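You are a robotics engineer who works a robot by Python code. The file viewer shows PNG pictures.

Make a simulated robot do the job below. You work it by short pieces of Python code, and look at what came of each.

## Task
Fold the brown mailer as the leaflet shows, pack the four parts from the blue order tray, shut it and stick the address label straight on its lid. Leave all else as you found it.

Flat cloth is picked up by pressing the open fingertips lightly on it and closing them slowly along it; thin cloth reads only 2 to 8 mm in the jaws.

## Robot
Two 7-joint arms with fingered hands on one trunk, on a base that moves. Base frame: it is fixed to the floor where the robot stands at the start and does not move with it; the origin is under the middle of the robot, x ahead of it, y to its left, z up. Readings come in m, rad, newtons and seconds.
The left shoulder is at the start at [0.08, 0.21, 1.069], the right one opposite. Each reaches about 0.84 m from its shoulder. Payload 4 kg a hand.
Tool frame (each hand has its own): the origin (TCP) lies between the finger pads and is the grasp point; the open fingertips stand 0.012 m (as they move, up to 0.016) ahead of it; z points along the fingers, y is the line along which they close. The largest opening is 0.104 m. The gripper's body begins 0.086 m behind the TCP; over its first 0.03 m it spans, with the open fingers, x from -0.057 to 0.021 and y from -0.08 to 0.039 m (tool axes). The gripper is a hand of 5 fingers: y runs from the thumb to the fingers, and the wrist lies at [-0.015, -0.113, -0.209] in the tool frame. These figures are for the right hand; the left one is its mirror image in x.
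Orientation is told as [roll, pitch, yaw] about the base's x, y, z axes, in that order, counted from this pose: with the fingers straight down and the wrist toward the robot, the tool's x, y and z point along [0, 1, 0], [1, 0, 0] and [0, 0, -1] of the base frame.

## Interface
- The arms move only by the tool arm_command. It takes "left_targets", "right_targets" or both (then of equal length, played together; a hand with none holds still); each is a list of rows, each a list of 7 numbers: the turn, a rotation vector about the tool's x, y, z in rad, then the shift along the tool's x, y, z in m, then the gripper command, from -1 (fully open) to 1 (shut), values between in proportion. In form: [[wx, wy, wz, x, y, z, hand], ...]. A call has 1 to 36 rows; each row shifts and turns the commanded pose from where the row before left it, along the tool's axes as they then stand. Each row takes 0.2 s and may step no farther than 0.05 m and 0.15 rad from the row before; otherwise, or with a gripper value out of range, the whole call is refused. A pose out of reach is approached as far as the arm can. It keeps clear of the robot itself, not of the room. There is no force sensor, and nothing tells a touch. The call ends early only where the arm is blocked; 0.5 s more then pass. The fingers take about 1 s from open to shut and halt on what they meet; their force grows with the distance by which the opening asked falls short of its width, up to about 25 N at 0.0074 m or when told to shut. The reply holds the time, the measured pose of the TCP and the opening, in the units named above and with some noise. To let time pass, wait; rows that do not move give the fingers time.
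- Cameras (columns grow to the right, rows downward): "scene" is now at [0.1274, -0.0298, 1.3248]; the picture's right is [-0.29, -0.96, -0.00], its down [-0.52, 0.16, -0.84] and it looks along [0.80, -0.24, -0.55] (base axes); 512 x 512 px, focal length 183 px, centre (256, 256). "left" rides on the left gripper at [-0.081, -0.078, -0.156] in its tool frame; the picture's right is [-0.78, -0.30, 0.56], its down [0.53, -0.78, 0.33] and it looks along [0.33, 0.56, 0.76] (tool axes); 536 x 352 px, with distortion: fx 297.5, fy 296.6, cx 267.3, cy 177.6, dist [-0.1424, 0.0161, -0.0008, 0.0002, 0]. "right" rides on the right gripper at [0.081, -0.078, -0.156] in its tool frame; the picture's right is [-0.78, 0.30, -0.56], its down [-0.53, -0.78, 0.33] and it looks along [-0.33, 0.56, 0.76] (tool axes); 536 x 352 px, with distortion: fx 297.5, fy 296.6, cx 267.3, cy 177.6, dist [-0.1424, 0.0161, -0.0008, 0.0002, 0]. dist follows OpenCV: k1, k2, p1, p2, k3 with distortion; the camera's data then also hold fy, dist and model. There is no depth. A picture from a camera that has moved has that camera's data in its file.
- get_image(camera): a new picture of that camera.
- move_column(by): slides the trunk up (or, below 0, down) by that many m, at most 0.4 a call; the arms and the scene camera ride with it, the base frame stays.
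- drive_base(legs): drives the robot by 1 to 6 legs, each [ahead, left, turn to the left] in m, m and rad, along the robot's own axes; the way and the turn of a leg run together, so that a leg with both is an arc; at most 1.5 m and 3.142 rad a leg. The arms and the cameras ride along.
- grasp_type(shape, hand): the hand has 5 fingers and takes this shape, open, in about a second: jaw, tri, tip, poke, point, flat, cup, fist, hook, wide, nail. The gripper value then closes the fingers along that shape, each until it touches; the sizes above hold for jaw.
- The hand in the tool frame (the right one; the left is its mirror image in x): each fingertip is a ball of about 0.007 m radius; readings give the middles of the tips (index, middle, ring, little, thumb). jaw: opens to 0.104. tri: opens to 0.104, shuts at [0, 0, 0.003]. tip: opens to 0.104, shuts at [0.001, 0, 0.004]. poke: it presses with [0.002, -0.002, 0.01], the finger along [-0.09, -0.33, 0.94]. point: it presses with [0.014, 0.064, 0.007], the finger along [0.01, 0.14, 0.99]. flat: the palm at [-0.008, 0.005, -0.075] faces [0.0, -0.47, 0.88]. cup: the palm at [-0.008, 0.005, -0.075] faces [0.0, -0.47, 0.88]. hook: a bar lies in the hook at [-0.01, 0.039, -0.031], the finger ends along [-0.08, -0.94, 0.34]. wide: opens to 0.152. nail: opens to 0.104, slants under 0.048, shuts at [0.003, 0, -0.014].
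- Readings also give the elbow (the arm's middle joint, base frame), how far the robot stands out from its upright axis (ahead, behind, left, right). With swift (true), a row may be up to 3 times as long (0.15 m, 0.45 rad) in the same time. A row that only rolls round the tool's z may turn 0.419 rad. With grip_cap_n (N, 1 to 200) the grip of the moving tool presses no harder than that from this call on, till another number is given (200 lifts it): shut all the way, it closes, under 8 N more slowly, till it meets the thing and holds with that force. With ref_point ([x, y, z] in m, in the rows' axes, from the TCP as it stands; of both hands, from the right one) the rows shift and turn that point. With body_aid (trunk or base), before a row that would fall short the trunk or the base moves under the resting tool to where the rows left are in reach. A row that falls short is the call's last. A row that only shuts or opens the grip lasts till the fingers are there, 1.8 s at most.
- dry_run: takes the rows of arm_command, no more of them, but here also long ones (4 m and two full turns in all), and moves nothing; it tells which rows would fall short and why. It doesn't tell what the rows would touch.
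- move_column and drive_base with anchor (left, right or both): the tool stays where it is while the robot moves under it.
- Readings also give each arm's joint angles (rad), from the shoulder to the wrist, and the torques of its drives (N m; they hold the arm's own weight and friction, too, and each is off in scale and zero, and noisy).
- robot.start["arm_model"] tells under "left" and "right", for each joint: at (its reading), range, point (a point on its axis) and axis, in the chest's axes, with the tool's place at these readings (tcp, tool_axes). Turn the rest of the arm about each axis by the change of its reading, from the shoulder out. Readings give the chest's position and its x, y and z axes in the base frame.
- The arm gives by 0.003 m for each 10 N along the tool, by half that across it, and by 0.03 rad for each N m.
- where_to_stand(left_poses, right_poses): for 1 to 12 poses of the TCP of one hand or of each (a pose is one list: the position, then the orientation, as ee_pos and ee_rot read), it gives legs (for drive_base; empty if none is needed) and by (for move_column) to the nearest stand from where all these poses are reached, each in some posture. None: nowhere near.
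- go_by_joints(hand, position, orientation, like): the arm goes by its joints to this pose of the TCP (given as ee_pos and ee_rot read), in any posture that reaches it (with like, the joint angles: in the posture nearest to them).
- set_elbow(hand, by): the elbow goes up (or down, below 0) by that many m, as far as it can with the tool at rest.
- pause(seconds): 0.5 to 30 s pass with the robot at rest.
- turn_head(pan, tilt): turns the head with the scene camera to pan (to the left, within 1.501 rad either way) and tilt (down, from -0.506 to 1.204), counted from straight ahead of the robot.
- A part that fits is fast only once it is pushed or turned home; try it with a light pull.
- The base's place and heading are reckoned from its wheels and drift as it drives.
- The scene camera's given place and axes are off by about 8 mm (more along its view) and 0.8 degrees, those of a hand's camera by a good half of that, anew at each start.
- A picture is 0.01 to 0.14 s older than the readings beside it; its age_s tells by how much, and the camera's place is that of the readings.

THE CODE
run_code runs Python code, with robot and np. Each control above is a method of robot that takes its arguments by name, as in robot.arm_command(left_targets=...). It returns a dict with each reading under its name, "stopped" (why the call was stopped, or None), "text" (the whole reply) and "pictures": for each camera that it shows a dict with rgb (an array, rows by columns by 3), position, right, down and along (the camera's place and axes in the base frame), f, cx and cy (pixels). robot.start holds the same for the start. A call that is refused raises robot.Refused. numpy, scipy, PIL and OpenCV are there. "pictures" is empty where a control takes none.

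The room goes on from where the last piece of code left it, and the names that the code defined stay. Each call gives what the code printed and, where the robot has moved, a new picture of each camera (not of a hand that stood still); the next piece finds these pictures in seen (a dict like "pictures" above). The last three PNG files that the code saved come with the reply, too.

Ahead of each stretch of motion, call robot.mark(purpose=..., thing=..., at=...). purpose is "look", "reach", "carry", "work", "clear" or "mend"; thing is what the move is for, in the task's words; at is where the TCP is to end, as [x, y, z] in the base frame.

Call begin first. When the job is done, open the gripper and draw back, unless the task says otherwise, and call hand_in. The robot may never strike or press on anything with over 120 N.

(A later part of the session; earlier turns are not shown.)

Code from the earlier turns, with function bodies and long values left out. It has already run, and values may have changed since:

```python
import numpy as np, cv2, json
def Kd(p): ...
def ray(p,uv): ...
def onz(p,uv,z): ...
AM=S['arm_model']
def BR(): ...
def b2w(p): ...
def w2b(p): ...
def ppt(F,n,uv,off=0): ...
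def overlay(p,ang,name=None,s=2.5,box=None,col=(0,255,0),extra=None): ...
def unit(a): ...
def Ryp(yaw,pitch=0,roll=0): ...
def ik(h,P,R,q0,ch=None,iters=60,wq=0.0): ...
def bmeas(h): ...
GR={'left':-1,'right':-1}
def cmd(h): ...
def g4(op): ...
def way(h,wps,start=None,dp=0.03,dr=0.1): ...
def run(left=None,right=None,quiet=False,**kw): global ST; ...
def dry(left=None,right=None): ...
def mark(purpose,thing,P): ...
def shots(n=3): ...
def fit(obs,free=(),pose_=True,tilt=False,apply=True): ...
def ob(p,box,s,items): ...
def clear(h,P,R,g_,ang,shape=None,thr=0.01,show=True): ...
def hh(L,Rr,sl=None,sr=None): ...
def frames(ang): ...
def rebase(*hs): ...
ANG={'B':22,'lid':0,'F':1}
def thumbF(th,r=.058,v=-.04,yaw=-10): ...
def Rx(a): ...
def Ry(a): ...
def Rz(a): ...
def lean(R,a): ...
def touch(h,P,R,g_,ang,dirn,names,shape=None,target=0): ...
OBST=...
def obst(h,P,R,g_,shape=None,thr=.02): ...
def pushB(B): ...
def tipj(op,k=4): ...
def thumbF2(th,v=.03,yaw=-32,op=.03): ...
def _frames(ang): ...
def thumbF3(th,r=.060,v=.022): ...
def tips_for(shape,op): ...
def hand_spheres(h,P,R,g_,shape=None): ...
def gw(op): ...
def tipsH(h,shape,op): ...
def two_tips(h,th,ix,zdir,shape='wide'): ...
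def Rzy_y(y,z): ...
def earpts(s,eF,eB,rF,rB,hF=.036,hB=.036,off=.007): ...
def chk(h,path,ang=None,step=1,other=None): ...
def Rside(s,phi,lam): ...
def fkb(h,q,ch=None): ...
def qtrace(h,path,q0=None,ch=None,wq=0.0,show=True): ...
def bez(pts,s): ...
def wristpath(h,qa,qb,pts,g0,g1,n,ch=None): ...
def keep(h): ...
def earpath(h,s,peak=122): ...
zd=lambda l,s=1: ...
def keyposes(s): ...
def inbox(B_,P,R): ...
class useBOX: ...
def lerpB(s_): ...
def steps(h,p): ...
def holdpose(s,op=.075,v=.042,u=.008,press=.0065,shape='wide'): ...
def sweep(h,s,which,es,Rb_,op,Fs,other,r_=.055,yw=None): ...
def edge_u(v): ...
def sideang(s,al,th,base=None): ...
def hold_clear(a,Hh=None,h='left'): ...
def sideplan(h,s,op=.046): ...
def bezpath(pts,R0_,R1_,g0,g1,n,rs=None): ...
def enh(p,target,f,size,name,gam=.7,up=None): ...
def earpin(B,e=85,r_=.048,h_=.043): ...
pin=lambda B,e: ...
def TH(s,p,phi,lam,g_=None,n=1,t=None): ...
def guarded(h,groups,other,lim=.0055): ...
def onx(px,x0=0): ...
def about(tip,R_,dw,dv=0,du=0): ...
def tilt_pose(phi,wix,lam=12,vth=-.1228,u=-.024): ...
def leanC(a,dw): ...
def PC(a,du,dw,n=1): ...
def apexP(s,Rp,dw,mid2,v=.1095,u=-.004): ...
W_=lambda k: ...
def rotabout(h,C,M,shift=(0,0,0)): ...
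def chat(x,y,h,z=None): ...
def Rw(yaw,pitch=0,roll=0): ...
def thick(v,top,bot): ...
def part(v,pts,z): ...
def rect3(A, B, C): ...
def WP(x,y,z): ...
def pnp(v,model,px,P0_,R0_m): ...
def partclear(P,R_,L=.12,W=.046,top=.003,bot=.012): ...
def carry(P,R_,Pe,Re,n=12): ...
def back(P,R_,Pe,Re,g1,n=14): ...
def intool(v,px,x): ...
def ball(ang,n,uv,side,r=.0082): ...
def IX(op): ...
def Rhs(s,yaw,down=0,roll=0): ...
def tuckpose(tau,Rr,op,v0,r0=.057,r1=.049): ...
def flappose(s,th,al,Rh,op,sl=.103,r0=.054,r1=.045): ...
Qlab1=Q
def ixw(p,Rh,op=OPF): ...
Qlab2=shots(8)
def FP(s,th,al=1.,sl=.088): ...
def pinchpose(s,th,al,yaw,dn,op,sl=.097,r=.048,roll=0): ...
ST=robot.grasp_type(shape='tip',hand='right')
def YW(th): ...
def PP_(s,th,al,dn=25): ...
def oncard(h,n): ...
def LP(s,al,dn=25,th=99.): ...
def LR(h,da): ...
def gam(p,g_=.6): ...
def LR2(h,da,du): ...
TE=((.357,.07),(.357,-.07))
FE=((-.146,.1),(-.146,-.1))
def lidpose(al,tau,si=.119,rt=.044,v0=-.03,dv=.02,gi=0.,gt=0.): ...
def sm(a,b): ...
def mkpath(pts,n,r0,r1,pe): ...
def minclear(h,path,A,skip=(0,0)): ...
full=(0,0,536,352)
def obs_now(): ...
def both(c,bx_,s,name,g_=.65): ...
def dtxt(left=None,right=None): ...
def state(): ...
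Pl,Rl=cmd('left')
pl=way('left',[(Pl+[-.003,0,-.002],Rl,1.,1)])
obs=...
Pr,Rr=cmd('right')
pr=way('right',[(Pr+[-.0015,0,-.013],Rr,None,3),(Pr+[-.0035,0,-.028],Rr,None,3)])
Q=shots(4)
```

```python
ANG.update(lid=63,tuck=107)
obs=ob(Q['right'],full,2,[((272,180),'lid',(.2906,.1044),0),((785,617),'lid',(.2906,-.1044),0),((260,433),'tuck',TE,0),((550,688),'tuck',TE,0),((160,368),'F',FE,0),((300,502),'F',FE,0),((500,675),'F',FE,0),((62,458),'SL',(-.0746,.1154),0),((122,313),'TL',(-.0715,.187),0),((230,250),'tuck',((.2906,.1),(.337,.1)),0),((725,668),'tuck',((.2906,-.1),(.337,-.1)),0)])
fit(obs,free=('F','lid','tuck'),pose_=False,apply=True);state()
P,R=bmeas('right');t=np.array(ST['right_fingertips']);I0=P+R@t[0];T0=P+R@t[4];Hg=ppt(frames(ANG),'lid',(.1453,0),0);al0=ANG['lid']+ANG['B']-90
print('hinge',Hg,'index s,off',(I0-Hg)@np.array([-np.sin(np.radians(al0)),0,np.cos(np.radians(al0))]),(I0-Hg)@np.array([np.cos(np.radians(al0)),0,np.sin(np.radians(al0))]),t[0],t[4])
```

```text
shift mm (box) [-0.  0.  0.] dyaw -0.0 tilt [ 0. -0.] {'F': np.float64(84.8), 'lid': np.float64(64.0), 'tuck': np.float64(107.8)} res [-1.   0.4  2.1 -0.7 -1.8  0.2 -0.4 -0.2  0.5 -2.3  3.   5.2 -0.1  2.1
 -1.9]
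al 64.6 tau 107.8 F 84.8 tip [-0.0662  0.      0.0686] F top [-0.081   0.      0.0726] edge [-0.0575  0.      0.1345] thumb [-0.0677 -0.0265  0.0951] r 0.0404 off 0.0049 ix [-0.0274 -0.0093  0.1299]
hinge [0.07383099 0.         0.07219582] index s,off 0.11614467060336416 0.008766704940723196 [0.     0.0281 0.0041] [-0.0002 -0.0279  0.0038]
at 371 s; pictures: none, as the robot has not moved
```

```python
Pr,Rr=cmd('right');e0=Pr+Rr@t[0]-I0
yaw0=np.degrees(np.arctan2(Rr[1,1],Rr[0,1]));pit0=np.degrees(np.arcsin(Rr[2,1]));print(yaw0,pit0,e0)
pr=[]
for i,(al,pit) in enumerate([(66.5,37),(68.5,34.5),(71,30),(74,25),(77.5,19),(81,13),(84.5,7.5),(87.5,3),(90,0),(91.5,-1),(92.5,-1),(92.5,-1)]):
    a=np.radians(al);I=Hg+.1165*np.array([-np.sin(a),0,np.cos(a)])+.0082*np.array([np.cos(a),0,np.sin(a)]);I[1]=I0[1]
    R_=Ryp(yaw0,pit);Pp=I+e0*max(0,1-(i+1)/5)-R_@t[0];pr.append((Pp,R_,GR['right']))
    A=dict(ANG);A.update(lid=min(al,91)+90-ANG['B'],tuck=np.interp(al,[65,70,74,90],[107,104,95,87]))
    print(al,np.round(Pp,4),'th',np.round(Pp+R_@t[4],4),clear('right',Pp,R_,GR['right'],A),hh((*bmeas('left'),1.),pr[-1]))
print(steps('right',pr));dry(keep('left'),pr)
```

```text
23.317058588254685 38.72871004965165 [ 0.00276959 -0.00033542 -0.00155311]
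66.5 [-0.0504 -0.0194  0.1113] th [-0.0687 -0.0275  0.0915] {'lid': (0, [0, 28, 3]), 'tuck': (-4, [0, -28, 3])} 55
68.5 [-0.0533 -0.0195  0.1091] th [-0.0724 -0.028   0.0901] {'lid': (0, [0, 28, 3]), 'tuck': (-1, [0, -27, 3])} 57
71 [-0.0568 -0.0198  0.1068] th [-0.0771 -0.0288  0.0895] {'F': (10, [0, -28, 3]), 'lid': (0, [0, 28, 3]), 'tuck': (1, [0, -28, 3])} 59
74 [-0.0603 -0.0201  0.1037] th [-0.082  -0.0296  0.0885] {'F': (8, [0, -28, 3]), 'lid': (0, [0, 28, 3]), 'tuck': (3, [0, -28, 3])} 57
77.5 [-0.0638 -0.0203  0.1001] th [-0.0868 -0.0304  0.0875] {'F': (8, [0, -28, 3]), 'lid': (0, [0, 28, 3]), 'tuck': (8, [0, -28, 3])} 54
81 [-0.0659 -0.0205  0.0962] th [-0.09   -0.0311  0.0862] {'F': (8, [0, -28, 3]), 'lid': (1, [0, 28, 3])} 50
84.5 [-0.0674 -0.0205  0.0919] th [-0.0923 -0.0314  0.0845] {'F': (8, [0, -28, 3]), 'lid': (1, [0, 27, 3])} 47
87.5 [-0.0682 -0.0205  0.0881] th [-0.0935 -0.0316  0.0828] {'F': (8, [0, -28, 3]), 'lid': (1, [0, 28, 3])} 46
90 [-0.0685 -0.0204  0.0845] th [-0.094  -0.0316  0.0807] {'F': (7, [0, -28, 3]), 'lid': (1, [0, 28, 3])} 47
91.5 [-0.0686 -0.0204  0.0819] th [-0.0942 -0.0316  0.0786] {'F': (6, [0, -28, 3]), 'lid': (0, [0, 28, 3])} 48
92.5 [-0.0687 -0.0204  0.0799] th [-0.0943 -0.0316  0.0766] {'F': (5, [0, -28, 3]), 'lid': (-2, [0, 28, 3])} 50
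92.5 [-0.0687 -0.0204  0.0799] th [-0.0943 -0.0316  0.0766] {'F': (5, [0, -28, 3]), 'lid': (-2, [0, 28, 3])} 50
(np.float64(0.005), np.float64(0.105))
every row is in reach
left
at 371 s; pictures: scene
```

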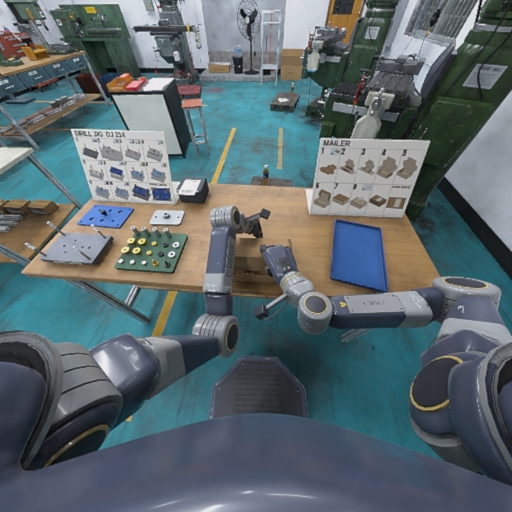

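```python
mark('work','mailer lid (press shut)',pr[-1][0])
run(keep('left'),pr)
Q=shots(4)
ANG.update(lid=90,tuck=87)
overlay(gam(Q['right'],.7),None,'r0.png',s=2);overlay(gam(Q['right'],.7),ANG,'r.png',s=2);overlay(gam(Q['left'],.7),ANG,'l.png',s=2)
```

```text
left tcp [ 0.0976 -0.0071  0.0417] err mm [-1.1 -1.5 -0.3] rot [-0.1  0.4 -0.2] gap 0.0002 ix [ 0.1024 -0.0109  0.0388] th [ 0.098  -0.0028  0.0391]
    q [-0.607, 0.63, 0.531, 1.374, 0.009, -1.306, 0.134] tq [-0.07, 8.6, -2.13, 4.76, 0.33, 0.28, -0.05] elb [-0.28  0.1   0.12]
right tcp [-0.0708 -0.0192  0.081 ] err mm [-2.2  1.2  1.1] rot [ 0.8 -0.2 -0. ] gap 0.0382 ix [-0.0468 -0.0093  0.0767] th [-0.0975 -0.0309  0.0779]
    q [0.522, 1.269, -1.707, 2.023, 0.654, -1.318, 1.203] tq [0.43, 8.02, 2.43, 1.07, -0.38, -0.02, 0.0] elb [-0.16 -0.38  0.28]
at 374 s; pictures: scene, right, r0.png, r.png, l.png
```

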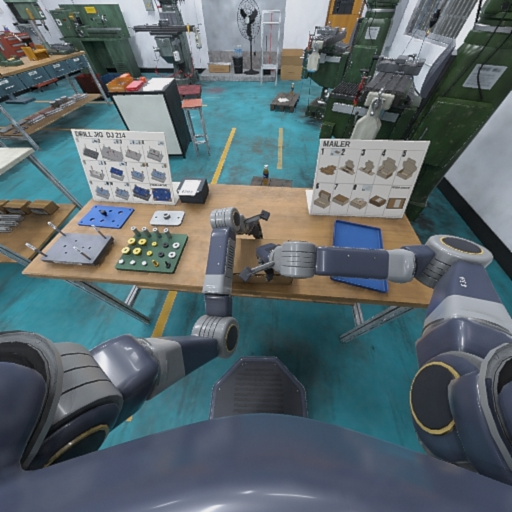

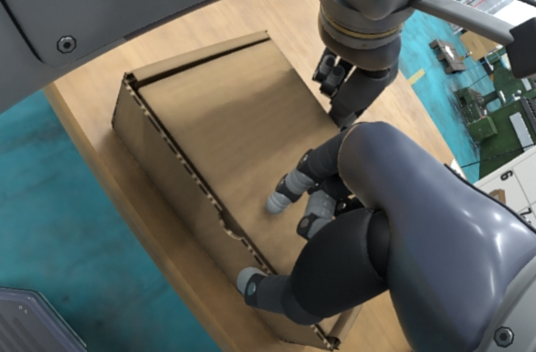

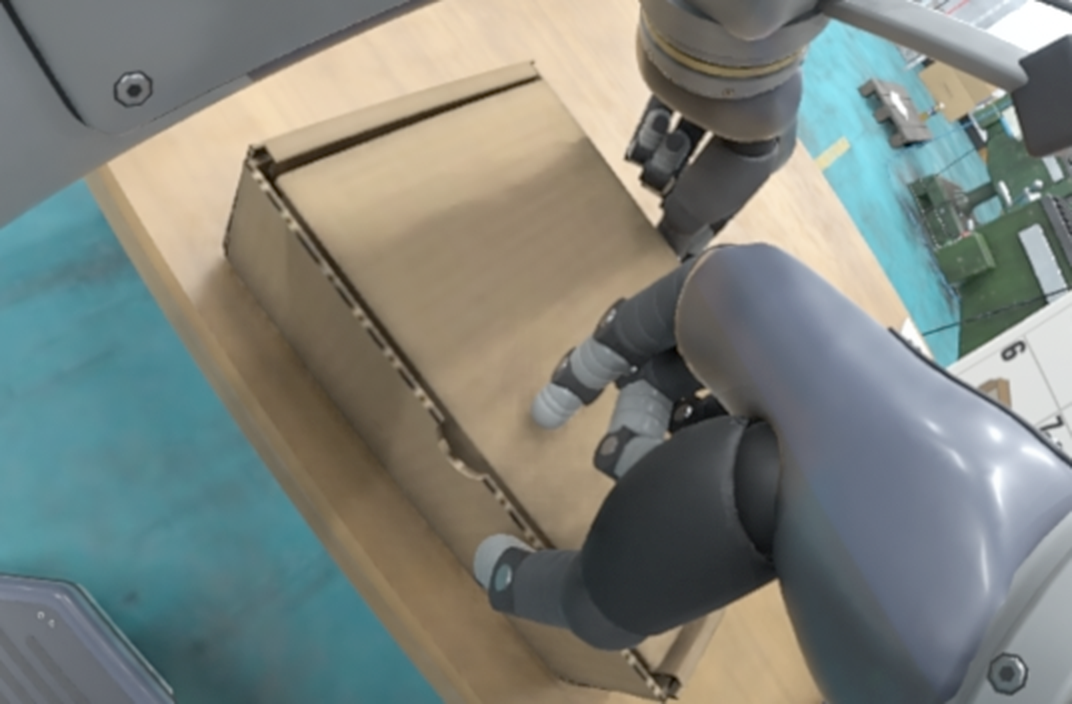

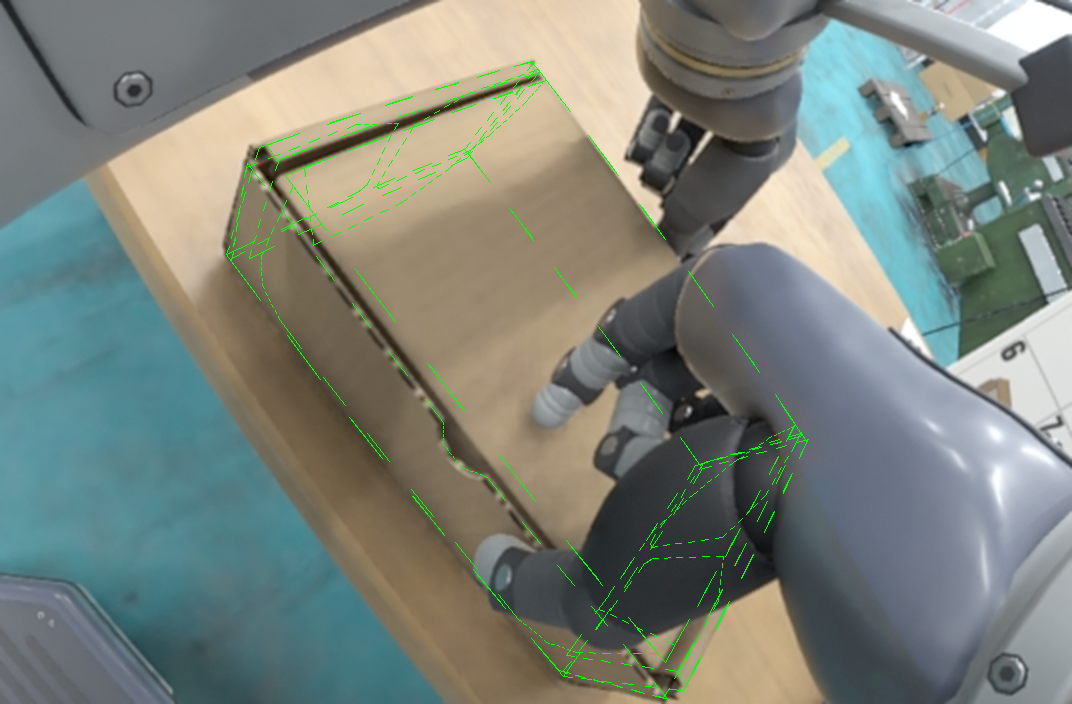

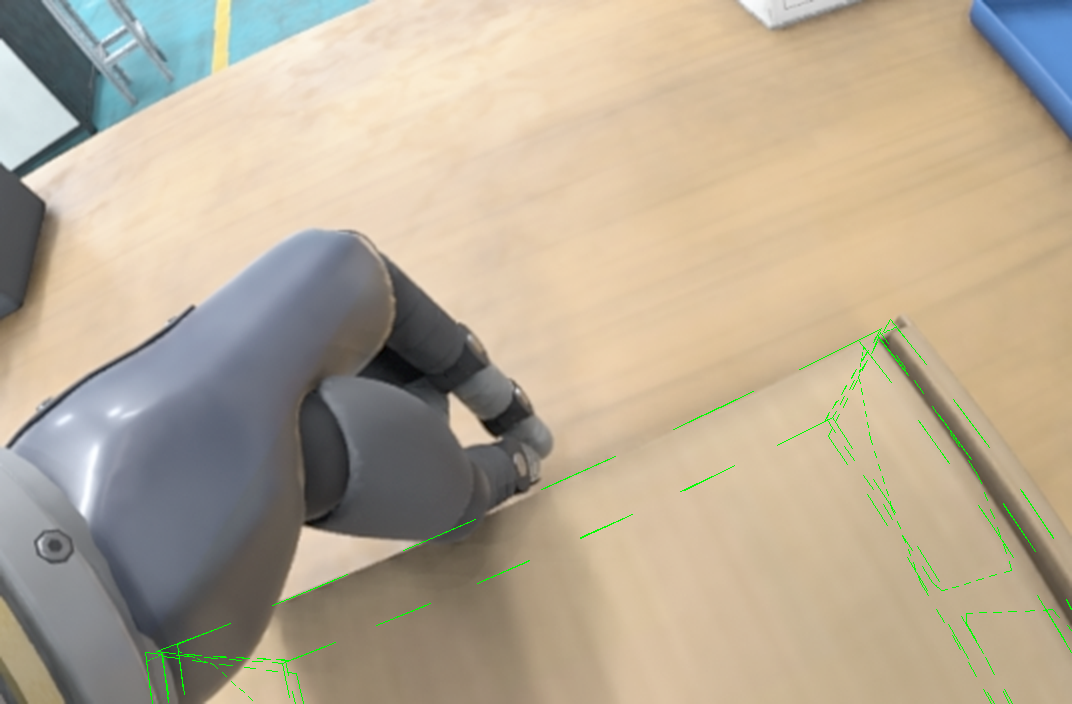

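```python
Qshut=Q
print(type(Qlab1),list(Qlab1) if isinstance(Qlab1,dict) else '',type(Qlab2),list(Qlab2) if isinstance(Qlab2,dict) else '')
tg=w2b(np.array([1.04,.07,.92]))
p=Qlab2['left'] if 'left' in Qlab2 else Qlab2
print(p['position'],np.linalg.norm(p['position']-[1.04,.07,.92]))
enh(p,tg,2600,1000,'a.png',gam=1.0)
for c,nm in(('left','b.png'),('right','c.png')):
    p=Qlab1[c];print(c,p['position'],np.linalg.norm(p['position']-[1.04,.07,.92]));enh(p,tg,2600,800,nm,gam=1.0)
```

```text
<class 'dict'> ['scene', 'left', 'right'] <class 'dict'> ['scene', 'left', 'right']
[0.68550136 0.02451172 1.17565273] 0.43942779595759207
Traceback (most recent call last):
  File "code270", line 6, in <module>
    enh(p,tg,2600,1000,'a.png',gam=1.0)
    ~~~^^^^^^^^^^^^^^^^^^^^^^^^^^^^^^^^
  File "code106", line 4, in enh
    v=look_at(p,b2w(np.array(target,float)),f,size) if up is None else look_at(p,b2w(np.array(target,float)),f,size,up);im=(255*(v['rgb']/255.)**gam).astype(np.uint8);Image.fromarray(im).save(name);v['rgb']=im;return v
      ~~~~~~~^^^^^^^^^^^^^^^^^^^^^^^^^^^^^^^^^^^^^^
  File "code5", line 5, in look_at
    U,V=np.meshgrid(np.arange(size[0])-size[0]/2,np.arange(size[1])-size[1]/2)
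                              ~~~~^^^
TypeError: 'int' object is not subscriptable
at 374 s; pictures: none, as the robot has not moved
```

```python
VA=enh(Qlab2['left'],tg,2400,(1000,900),'a.png',gam=1.0)
VB={}
for c,nm in(('left','b.png'),('right','c.png')):
    p=Qlab1[c];print(c,p['position'],np.linalg.norm(p['position']-[1.04,.07,.92]));VB[c]=enh(p,tg,2400,(900,700),nm,gam=1.0)
```

```text
left [ 0.5508334  -0.17024085  1.138405  ] 0.5871118872711165
right [ 0.59358255 -0.29198349  1.25250411] 0.6639876215061399
at 374 s; pictures: a.png, b.png, c.png
```

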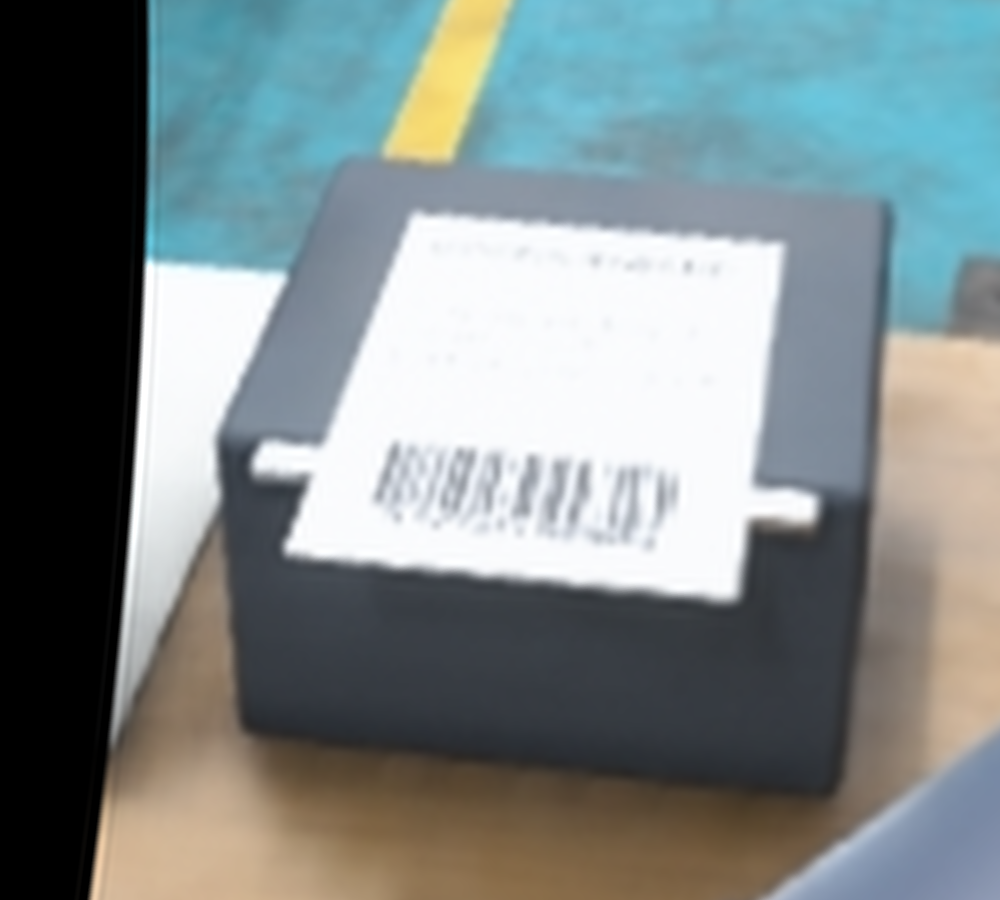

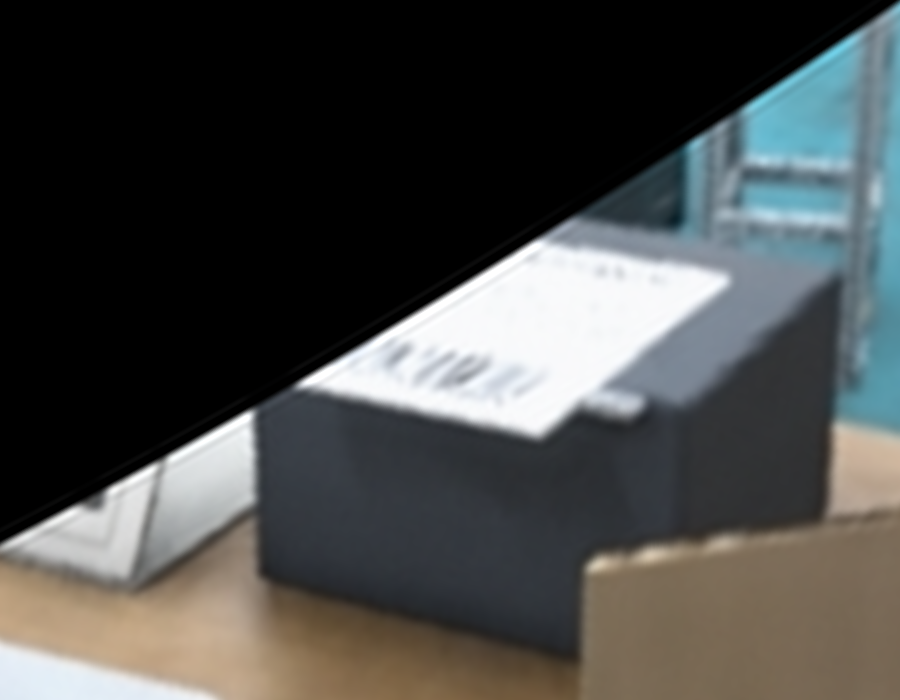

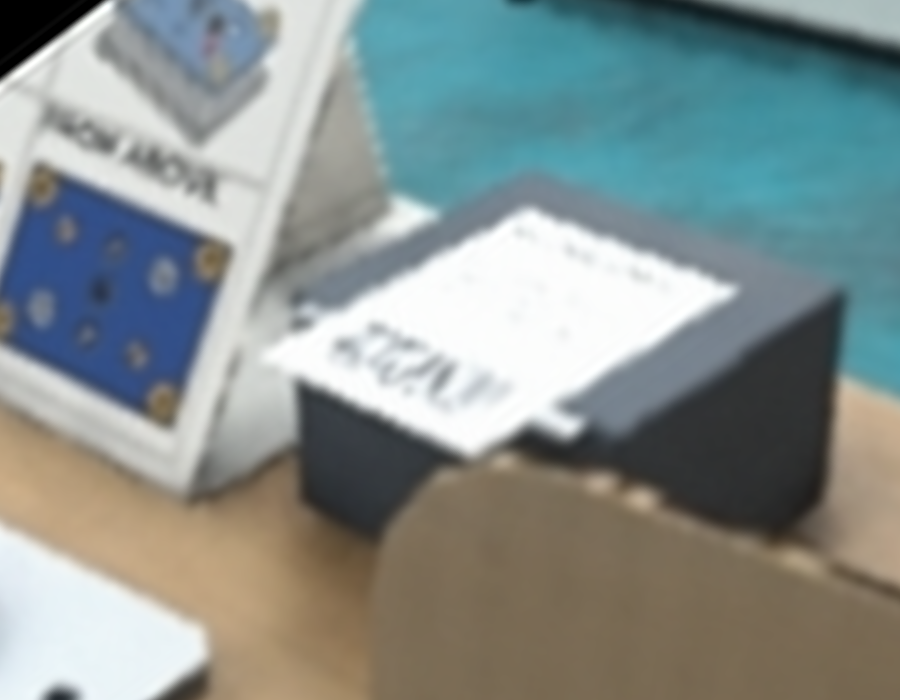

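```python
A_,B_,C_=VA,VB['left'],VB['right']
pts={'lFL':[(A_,(285,552)),(C_,(263,357))],'lFR':[(A_,(740,601)),(B_,(542,438)),(C_,(470,457))],'lBR':[(A_,(787,243)),(B_,(730,275)),(C_,(738,290))],'lBL':[(A_,(412,212)),(C_,(530,207))],
'dFR':[(A_,(868,497)),(B_,(685,412)),(C_,(612,440))],'dBR':[(A_,(893,205)),(B_,(843,270)),(C_,(845,290))],'dBL':[(A_,(345,158)),(C_,(535,172))],'bFL':[(A_,(243,728)),(B_,(260,575)),(C_,(302,500))],'bar':[(A_,(820,508)),(B_,(645,405)),(C_,(585,425))]}
def tri2(L):
    A=np.zeros((3,3));b=np.zeros(3)
    for p,px in L:
        d=unit(ray(p,np.array(px,float)).ravel());M=np.eye(3)-np.outer(d,d);A+=M;b+=M@p['position']
    X=np.linalg.solve(A,b);return X,[round(float(np.linalg.norm(np.cross(X-p['position'],unit(ray(p,np.array(px,float)).ravel()))))*1e3,1) for p,px in L]
for k,L in pts.items():
    X,r=tri2(L);print(k,np.round(X,4),r)
for k,px in(('botFL',(243,728)),('botFR',(838,795))): print(k,np.round(onz(A_,px,.85),4))
for z in(.918,.923):
    W={k:np.ravel(onz(A_,pts[k][0][1],z)) for k in('lFL','lFR','lBR','lBL','dFR','bar')};print(z,{k:np.round(v[:2],4).tolist() for k,v in W.items()},np.linalg.norm(W['lFL']-W['lFR']),np.linalg.norm(W['lBR']-W['lFR']),np.linalg.norm(W['lBL']-W['lBR']),np.linalg.norm(W['lBL']-W['lFL']))
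```

```text
lFL [0.9983 0.1013 0.9253] [0.2, 0.2]
lFR [0.9934 0.0247 0.9255] [1.1, 1.5, 1.0]
lBR [1.1087 0.0212 0.9261] [1.3, 1.9, 0.6]
lBL [1.1123 0.0976 0.927 ] [0.2, 0.2]
dFR [1.0263 0.0039 0.9233] [1.9, 1.8, 1.1]
dBR [ 1.132e+00 -9.000e-04  9.236e-01] [0.9, 1.3, 0.6]
dBL [1.1405 0.117  0.9226] [0.1, 0.1]
bFL [1.0332 0.1215 0.8512] [0.8, 1.3, 0.8]
bar [1.0243 0.0123 0.9239] [0.6, 1.5, 1.5]
botFL [1.0354 0.1214 0.85  ]
botFR [1.0312 0.0027 0.85  ]
0.918 {'lFL': [1.0077, 0.1036], 'lFR': [1.0043, 0.0244], 'lBR': [1.1245, 0.0201], 'lBL': [1.1273, 0.1002], 'dFR': [1.0368, 0.003], 'bar': [1.0324, 0.0114]} 0.0793091202014427 0.12027202705252955 0.08013087754634961 0.11962870659315529
0.923 {'lFL': [1.0015, 0.1021], 'lFR': [0.9981, 0.0244], 'lBR': [1.116, 0.0202], 'lBL': [1.1187, 0.0987], 'dFR': [1.03, 0.0034], 'bar': [1.0257, 0.0117]} 0.07777005015058464 0.11793803224433627 0.07857586050080288 0.11730719603960557
at 374 s; pictures: none, as the robot has not moved
```

```python
LAB=dict(o=np.array([.996,.063,.9255]),yaw=-2.,L=.116,W=.077)
OBST['disp']=((1.027,0.0,.85),(1.14,.125,.924))
def pickpose(h,p,d=.014,dz=0):
    R_=Rw(h,p);a=np.radians(LAB['yaw']);return w2b(LAB['o']+d*np.array([np.cos(a),np.sin(a),0])+[0,0,dz])-R_@np.array([0,0,.003]),R_
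def placepose(hrel,beta,d=.014,L=.116):
    Rl=Ry(beta);Rt=Rl@Ryp(hrel,90);far=np.array([L/2,0,.0735]);return far-(L-d)*Rl[:,0]-Rt@np.array([0,0,.003]),Rt
print(Ry(20)[:,0],AM['left']['range'])
def bestik(h,P,R_,ch,seeds=None):
    out=[]
    for q0 in seeds or ([-.6,.6,.5,1.4,0,-1.3,.1],[-.4,0,.4,1.8,0,-.5,.3],[-.8,.8,.9,1.,0,-.2,0],[.3,0,-.5,2,0,-.8,.5]):
        q,e,m,el=ik(h,b2w(P),BR()@R_,np.array(q0,float),ch,wq=.15);out.append((round(e,3),-m,q,el))
    return min(out,key=lambda o:o[:2])
for bx_,z in((.1944,1.219),(.1944,1.12),(.1944,1.06),(.25,1.219)):
    ch=chat(bx_,-.3022,.027,z)
    for h,p in((10,50),(15,55),(20,60)):
        P,R_=pickpose(h,p);e,m,q,el=bestik('left',P,R_,ch);print('pick',bx_,z,h,p,e,round(-m,2),np.round(q,2),np.round(el,2),obst('left',P,R_,1.,thr=.04))
    for h,b in((17,20),(17,30),(0,20)):
        P,R_=placepose(h,b);e,m,q,el=bestik('left',P,R_,ch);print('   place',h,b,e,round(-m,2),np.round(q,2),np.round(el,2),np.round(b2w(P+R_@[.015,-.113,-.209]),2),clear('left',P,R_,1.,ANG,thr=.02))
```

```text
[ 0.93969262  0.         -0.34202014] [[-1.8675, 1.8675], [-1.15192, 2.16421], [-2.56563, 2.56563], [0.03491, 2.56563], [-2.86234, 2.86234], [-2.00713, 2.00713], [-3.00197, 3.00197]]
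pick 0.1944 1.219 10 50 0.0 0.38 [ 0.37  0.98 -0.76  0.42  0.94  0.23 -0.3 ] [0.48 0.02 1.04] {'greenparts': 35, 'posts': 36, 'plate': 31, 'disp': 7}
pick 0.1944 1.219 15 55 0.0 0.32 [ 0.06  0.95  0.59  0.35 -0.6   0.35  0.1 ] [ 0.5  -0.08  1.03] {'greenparts': 19, 'posts': 36, 'plate': 31, 'disp': 8}
pick 0.1944 1.219 20 60 0.0 0.17 [ 0.03  1.02  1.15  0.2  -0.9   0.58 -0.14] [ 0.52 -0.09  1.06] {'green': 29, 'greenparts': 14, 'plate': 31, 'disp': 9}
   place 17 20 0.0 0.67 [ 0.13 -0.01 -1.2   1.52 -1.91 -1.33  1.6 ] [ 0.25 -0.07  0.92] [ 0.41 -0.33  0.92] {'F': (11, [0, -26, -35]), 'lid': (13, [0, -23, -22]), 'tuck': (13, [0, -25, -28])}
   place 17 30 0.0 0.73 [-1.09  0.02  0.02  1.68 -1.67 -1.28  1.32] [ 0.26 -0.08  0.92] [ 0.41 -0.33  0.98] {}
   place 0 20 0.0 0.83 [-1.04 -0.19  0.06  1.68 -1.96 -1.02  1.86] [ 0.22 -0.02  0.93] [ 0.4  -0.27  0.92] {'F': (14, [0, -26, -35]), 'lid': (14, [0, -23, -22]), 'tuck': (14, [0, -23, -22])}
pick 0.1944 1.12 10 50 0.0 0.71 [ 0.14  0.93  0.21  0.74  0.55 -0.2  -0.72] [ 0.49 -0.06  0.93] {'greenparts': 35, 'posts': 36, 'plate': 31, 'disp': 7}
pick 0.1944 1.12 15 55 0.0 0.7 [ 0.09  0.9   0.23  0.73  0.28 -0.02 -0.47] [ 0.49 -0.07  0.92] {'greenparts': 19, 'posts': 36, 'plate': 31, 'disp': 8}
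pick 0.1944 1.12 20 60 0.0 0.64 [-0.18  1.04  1.08  0.68 -1.21  0.27  0.33] [ 0.51 -0.15  0.96] {'green': 29, 'greenparts': 14, 'plate': 31, 'disp': 9}
   place 17 20 0.0 0.76 [-1.09  0.06  0.02  1.8  -1.81 -1.25  1.26] [ 0.26 -0.09  0.82] [ 0.41 -0.33  0.92] {'F': (11, [0, -26, -35]), 'lid': (13, [0, -23, -22]), 'tuck': (13, [0, -25, -28])}
   place 17 30 0.0 0.66 [-0.84  0.16 -0.24  1.9  -1.54 -1.29  0.95] [ 0.29 -0.11  0.82] [ 0.41 -0.33  0.98] {}
   place 0 20 0.0 0.59 [-0.6  -0.14 -0.32  1.97 -1.78 -0.86  1.47] [ 0.22 -0.05  0.83] [ 0.4  -0.27  0.92] {'F': (14, [0, -26, -35]), 'lid': (14, [0, -23, -22]), 'tuck': (14, [0, -23, -22])}
pick 0.1944 1.06 10 50 0.0 0.8 [ 0.04  1.02  0.44  0.84  0.3  -0.36 -0.66] [ 0.51 -0.08  0.89] {'greenparts': 35, 'posts': 36, 'plate': 31, 'disp': 7}
pick 0.1944 1.06 15 55 0.0 0.81 [-0.01  0.98  0.45  0.85  0.16 -0.18 -0.53] [ 0.51 -0.09  0.88] {'greenparts': 19, 'posts': 36, 'plate': 31, 'disp': 8}
pick 0.1944 1.06 20 60 0.0 0.78 [ 0.03  0.93  0.25  0.81 -1.43 -0.11  1.21] [ 0.5  -0.08  0.87] {'green': 29, 'greenparts': 14, 'plate': 31, 'disp': 9}
   place 17 20 0.0 0.65 [-0.82  0.16 -0.28  1.92 -1.7  -1.24  1.03] [ 0.29 -0.11  0.76] [ 0.41 -0.33  0.92] {'F': (11, [0, -26, -35]), 'lid': (13, [0, -23, -22]), 'tuck': (13, [0, -25, -28])}
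   place 17 30 0.0 0.58 [-0.9   0.3  -0.19  1.99 -1.46 -1.32  0.72] [ 0.31 -0.14  0.77] [ 0.41 -0.33  0.98] {}
   place 0 20 0.0 0.46 [ 0.03 -0.05 -0.97  2.11 -1.57 -0.85  1.15] [ 0.24 -0.07  0.76] [ 0.4  -0.27  0.92] {'F': (14, [0, -26, -35]), 'lid': (14, [0, -23, -22]), 'tuck': (14, [0, -23, -22])}
pick 0.25 1.219 10 50 0.0 0.81 [ 0.42  0.69 -0.39  0.85  1.07  0.02 -0.83] [ 0.48 -0.01  0.98] {'greenparts': 35, 'posts': 36, 'plate': 31, 'disp': 7}
pick 0.25 1.219 15 55 0.0 0.77 [ 0.07  0.66  0.3   0.81 -0.48  0.16  0.3 ] [ 0.49 -0.08  0.97] {'greenparts': 19, 'posts': 36, 'plate': 31, 'disp': 8}
pick 0.25 1.219 20 60 0.0 0.7 [-0.21  0.78  1.01  0.73 -0.92  0.41  0.24] [ 0.52 -0.14  1.  ] {'green': 29, 'greenparts': 14, 'plate': 31, 'disp': 9}
   place 17 20 0.0 0.68 [ 0.05 -0.22 -1.09  1.59 -2.11 -1.33  1.64] [ 0.25 -0.08  0.93] [ 0.41 -0.33  0.92] {'F': (11, [0, -26, -35]), 'lid': (13, [0, -23, -22]), 'tuck': (13, [0, -25, -28])}
   place 17 30 0.0 0.74 [ 0.12 -0.2  -1.2   1.76 -1.87 -1.27  1.35] [ 0.25 -0.08  0.93] [ 0.41 -0.33  0.98] {}
   place 0 20 0.0 0.81 [-1.05 -0.29 -0.11  1.75 -1.97 -1.2   1.82] [0.27 0.   0.94] [ 0.4  -0.27  0.92] {'F': (14, [0, -26, -35]), 'lid': (14, [0, -23, -22]), 'tuck': (14, [0, -23, -22])}
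at 374 s; pictures: none, as the robot has not moved
```

```python
Pl,Rl=cmd('left');Pr,Rr=cmd('right')
RH=Ryp(65,5);PH=np.array([.045,-.125,.165])
PL1=np.array([.17,.10,.17]);RL1=Rw(8,25,-8)
n=10
pl=bezpath([Pl,Pl+[.02,0,.02],Pl+[.04,.01,.1],PL1],Rl,RL1,1.,.6,n,rs=sm(.3,1))
pr=keep('right')+bezpath([Pr,Pr+[0,0,.06],np.array([-.02,-.09,.165]),PH],Rr,RH,GR['right'],g4(.034),n-1,rs=lambda s_:np.clip((s_-.1)/.9,0,1))
print(steps('left',pl),steps('right',pr),minclear('left',pl,ANG,(1,0)),minclear('right',pr,ANG,(2,0)),min(hh(a,b) for a,b in zip(pl,pr)));txt=dtxt(pl,pr);print(txt)
if txt.startswith('every'):
    mark('clear','mailer',PH)
    run(pl,pr)
    Q=shots(6)
    overlay(gam(Q['right'],.8),None,'r0.png',s=2);overlay(gam(Q['right'],.8),ANG,'r.png',s=2);overlay(Q['left'],None,'l.png',s=2)
```

```text
(np.float64(0.029), np.float64(0.128)) (np.float64(0.025), np.float64(0.091)) (3, 'B', 1, [0, -25, -17]) (99, None, None) 28
every row is in reach left  
left tcp [0.169  0.0973 0.1688] err mm [-1.  -2.7 -1.2] rot [-0.1  0.4 -0.2] gap 0.0202 ix [0.186  0.0995 0.1723] th [0.1542 0.0938 0.159 ]
    q [-0.522, 0.677, 0.407, 1.581, -0.358, -1.11, 0.204] tq [0.11, 9.34, -2.5, 5.12, -0.14, 1.04, -0.01] elb [-0.26  0.11  0.12]
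right tcp [ 0.0418 -0.1246  0.1649] err mm [-3.2  0.4 -0.1] rot [ 0.3 -0.1  0.1] gap 0.0326 ix [ 0.0521 -0.1031  0.1637] th [ 0.0319 -0.1468  0.1593]
    q [0.843, 1.398, -1.395, 1.552, 1.726, -1.075, -0.504] tq [0.1, 11.33, 5.09, 0.89, 0.32, 0.86, 0.15] elb [-0.22 -0.45  0.31]
at 377 s; pictures: scene, right, left, r0.png, r.png, l.png
```

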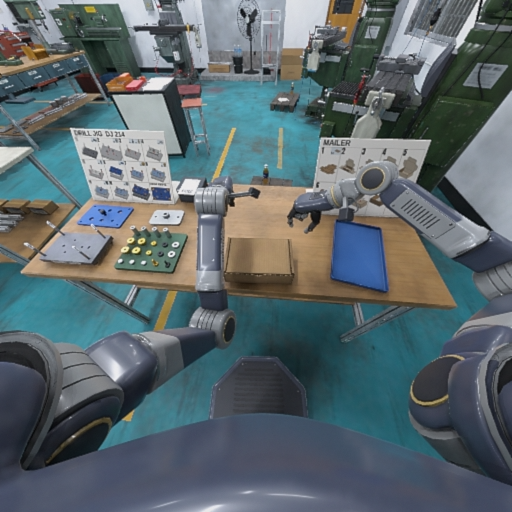

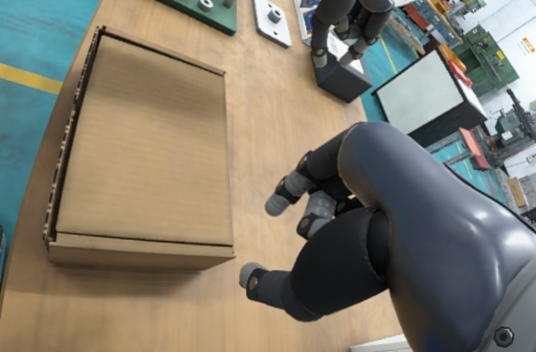

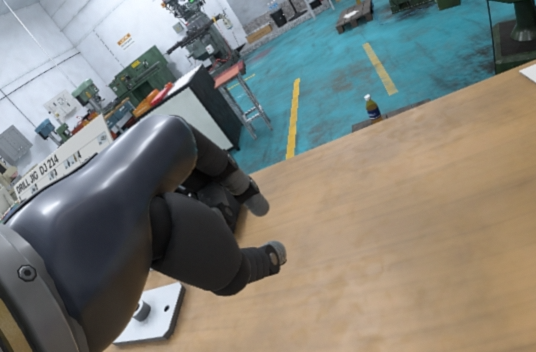

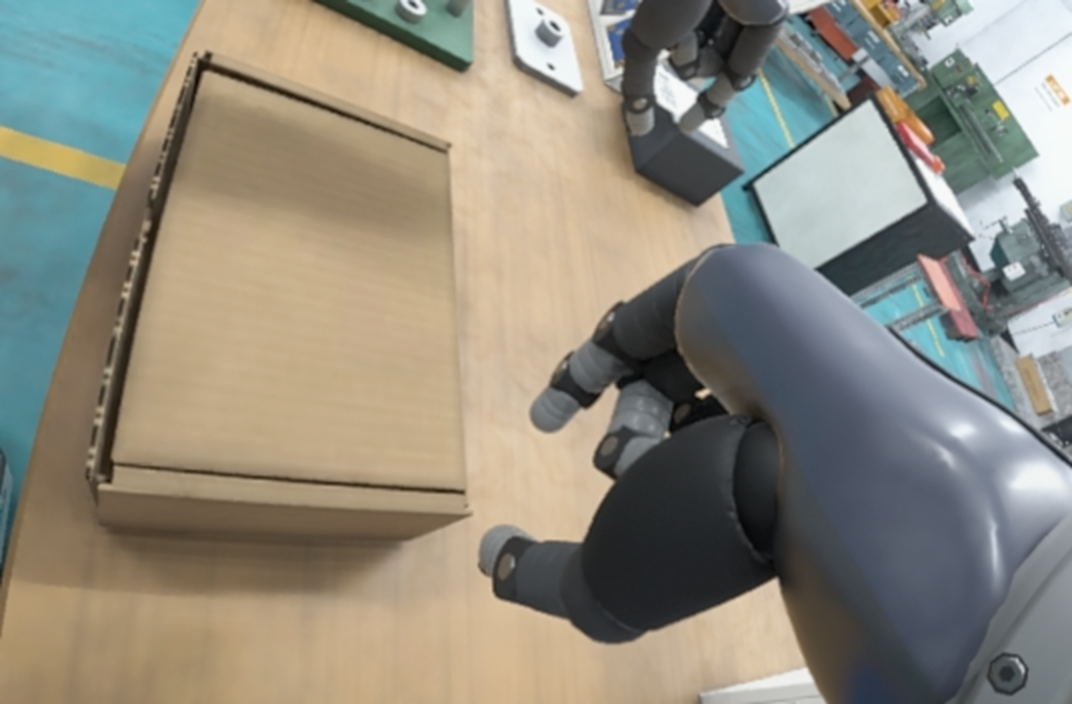

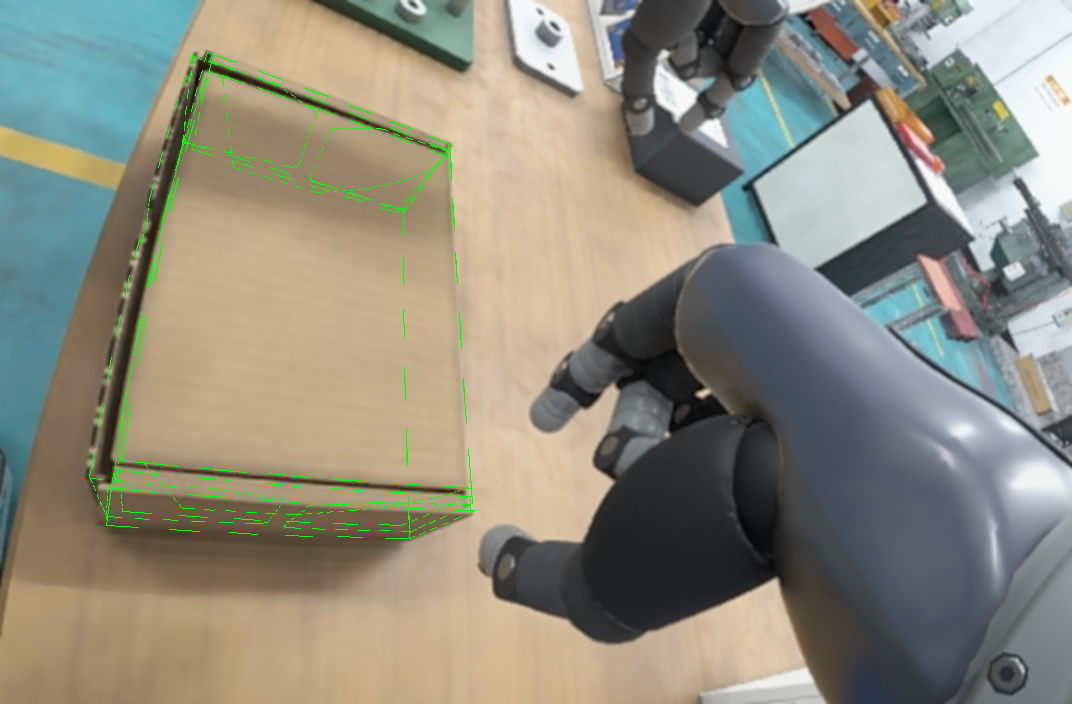

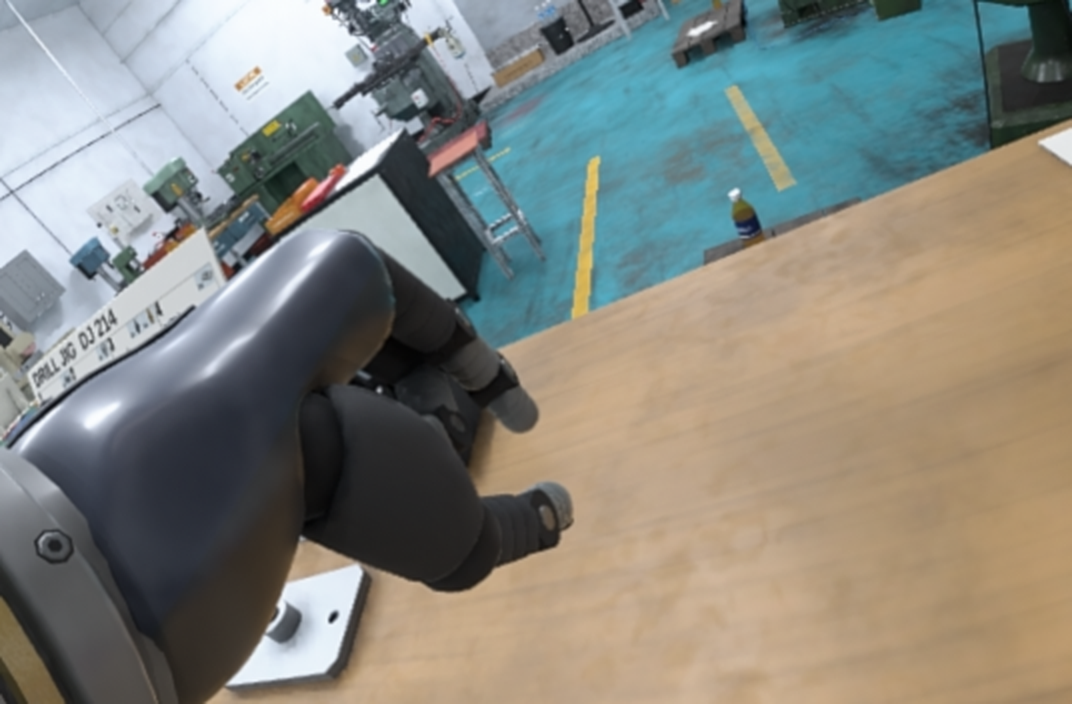

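```python
Qbox=Q
HP,PP=13,53
Pk,Rk=pickpose(HP,PP,d=.015)
hd=BR().T@np.array([np.cos(np.radians(HP)),np.sin(np.radians(HP)),0])
Ppre=Pk-.05*hd+[0,0,.003]
Pl,Rl=cmd('left')
pl=bezpath([Pl,Pl+[.02,.1,0],Ppre-.04*hd+[0,-.02,.04],Ppre],Rl,Rk,GR['left'],g4(.036),10)
fw=way('left',[(Pk,Rk,g4(.036),3)],start=pl[-1])
Pup=Pk-.06*hd+[0,0,.07]
up=way('left',[(Pup,Rk,1.,4)],start=fw[-1])
Pp,Rp=placepose(HP+2,25,d=.015)
car=bezpath([Pup,Pup+[-.1,-.05,.03],Pp+[0,.05,.1],Pp],Rk,Rp,1,1,14)
print(steps('left',pl+fw+up+car));print(dtxt(pl+fw+up+car,keep('right')))
qtrace('left',(pl+fw+up+car)[::2],wq=.1);print([obst('left',*q,thr=.025) for q in pl+fw+up+car])
```

```text
(np.float64(0.042), np.float64(0.052))
every row is in reach left  
0 [-0.47  0.65  0.43  1.57 -0.32 -1.02  0.15] e 0.000 [-0.26  0.12  0.12]
1 [-0.36  0.6   0.45  1.53 -0.21 -0.84  0.04] e 0.000 [-0.27  0.14  0.11]
2 [-0.24  0.59  0.44  1.4  -0.09 -0.61 -0.1 ] e 0.000 [-0.26  0.15  0.11]
3 [-0.09  0.6   0.37  1.21  0.08 -0.36 -0.25] e 0.000 [-0.26  0.18  0.11]
4 [ 0.12  0.64  0.12  0.96  0.32 -0.07 -0.38] e 0.000 [-0.25  0.22  0.11]
5 [ 0.24  0.75 -0.14  0.69  0.43  0.14 -0.33] e 0.000 [-0.22  0.25  0.13]
6 [ 0.25  0.94 -0.27  0.38  0.44  0.27 -0.2 ] e 0.000 [-0.19  0.26  0.17]
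7 [ 0.2   0.76 -0.02  0.78  0.46  0.03 -0.45] e 0.000 [-0.22  0.24  0.14]
8 [ 0.04  0.68  0.28  1.05  0.38 -0.16 -0.55] e 0.000 [-0.23  0.2   0.12]
9 [-0.19  0.53  0.5   1.34  0.22 -0.23 -0.48] e 0.000 [-0.27  0.16  0.1 ]
10 [-0.6   0.4   0.81  1.61 -0.04 -0.25 -0.28] e 0.000 [-0.33  0.13  0.09]
11 [-1.28  0.37  1.36  1.82 -0.48 -0.21  0.05] e 0.000 [-0.4   0.09  0.09]
12 [-1.79  0.65  1.83  1.93 -0.74 -0.01  0.05] e 0.000 [-0.46  0.02  0.13]
13 [-1.76  1.26  2.2   1.92 -1.33  0.62  0.21] e 0.000 [-0.47 -0.09  0.29]
14 [-1.77  1.41  2.37  1.81 -1.22  0.9  -0.02] e 0.000 [-0.48 -0.09  0.33]
15 [-1.78  1.34  2.43  1.63 -1.08  1.03 -0.17] e 0.000 [-0.48 -0.09  0.31]
[{}, {}, {}, {}, {}, {}, {}, {}, {}, {}, {}, {'plate': 24, 'disp': 22}, {'greenparts': 24, 'plate': 23, 'disp': 15}, {}, {}, {}, {}, {}, {}, {}, {}, {}, {}, {}, {}, {}, {}, {}, {}, {}, {}]
at 377 s; pictures: scene
```

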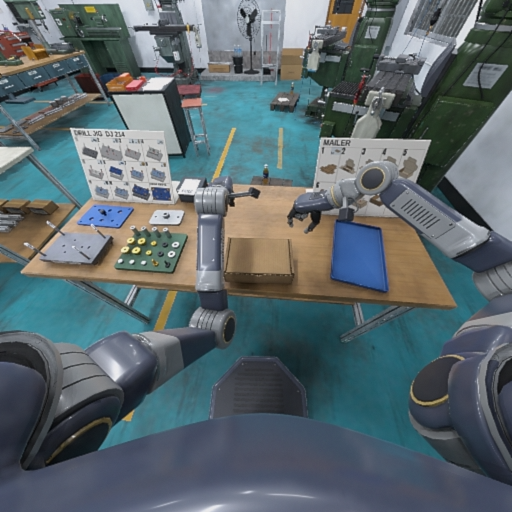

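```python
mark('reach','address label',Pk)
ST=robot.grasp_type(shape='tri',hand='left');GR['left']=-1.;print(ST['left_fingertips'],ST['left_finger_gap'])
pl=bezpath([Pl,Pl+[.02,.1,0],Ppre-.04*hd+[0,-.02,.04],Ppre],Rl,Rk,-1,g4(.036),10)
run(pl,keep('right'));print(ST['left_fingertips'],ST['chest position'])
Q=shots(8);Qpre=Q
def labc(L=None):
    L=L or LAB;a=np.radians(L['yaw']);e1=np.array([np.cos(a),np.sin(a),0]);e2=np.array([-np.sin(a),np.cos(a),0])
    return [w2b(L['o']+i*L['L']*e1+j*L['W']/2*e2) for i,j in((0,1),(0,-1),(1,-1),(1,1))]
def ftips(h): P,R=bmeas(h);return [P+R@np.array(t_) for t_ in ST[h+'_fingertips']]
overlay(Q['left'],None,'l.png',s=2,extra=labc())
overlay(Q['right'],None,'r.png',s=8,box=(270,0,400,110),extra=labc()+[ftips('left')[i] for i in(0,1,4)])
```

```text
[[-0.0079, 0.0572, 0.0034], [0.0091, 0.0539, 0.0047], [0.0254, -0.0075, -0.0553], [0.0359, -0.0078, -0.062], [0.0002, -0.0583, 0.0024]] 0.0952
left tcp [0.2865 0.3264 0.0772] err mm [-2.6 -0.7 -3.2] rot [ 0.   0.3 -0.3] gap 0.0354 ix [0.3061 0.322  0.0937] th [0.2736 0.3239 0.0548]
    q [0.23, 0.66, -0.086, 0.834, 0.407, 0.082, -0.354] tq [-0.21, 10.44, -0.67, 6.78, -0.15, 1.14, -0.04] elb [-0.25  0.24  0.12]
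right tcp [ 0.0414 -0.125   0.1638] err mm [-3.6 -0.  -1.2] rot [ 0.3 -0.2  0. ] gap 0.0326 ix [ 0.0517 -0.1036  0.1626] th [ 0.0315 -0.1473  0.1583]
    q [0.846, 1.393, -1.4, 1.557, 1.721, -1.072, -0.506] tq [0.28, 11.09, 5.23, 1.06, 0.4, 0.8, 0.08] elb [-0.22 -0.45  0.31]
[[-0.0084, 0.0242, 0.0045], [0.0084, 0.025, 0.0042], [0.0247, -0.0067, -0.055], [0.0369, -0.0074, -0.0612], [0.0002, -0.0258, 0.0031]] [0.1943, -0.3028, 1.2195]
at 381 s; pictures: scene, left, l.png, r.png
```

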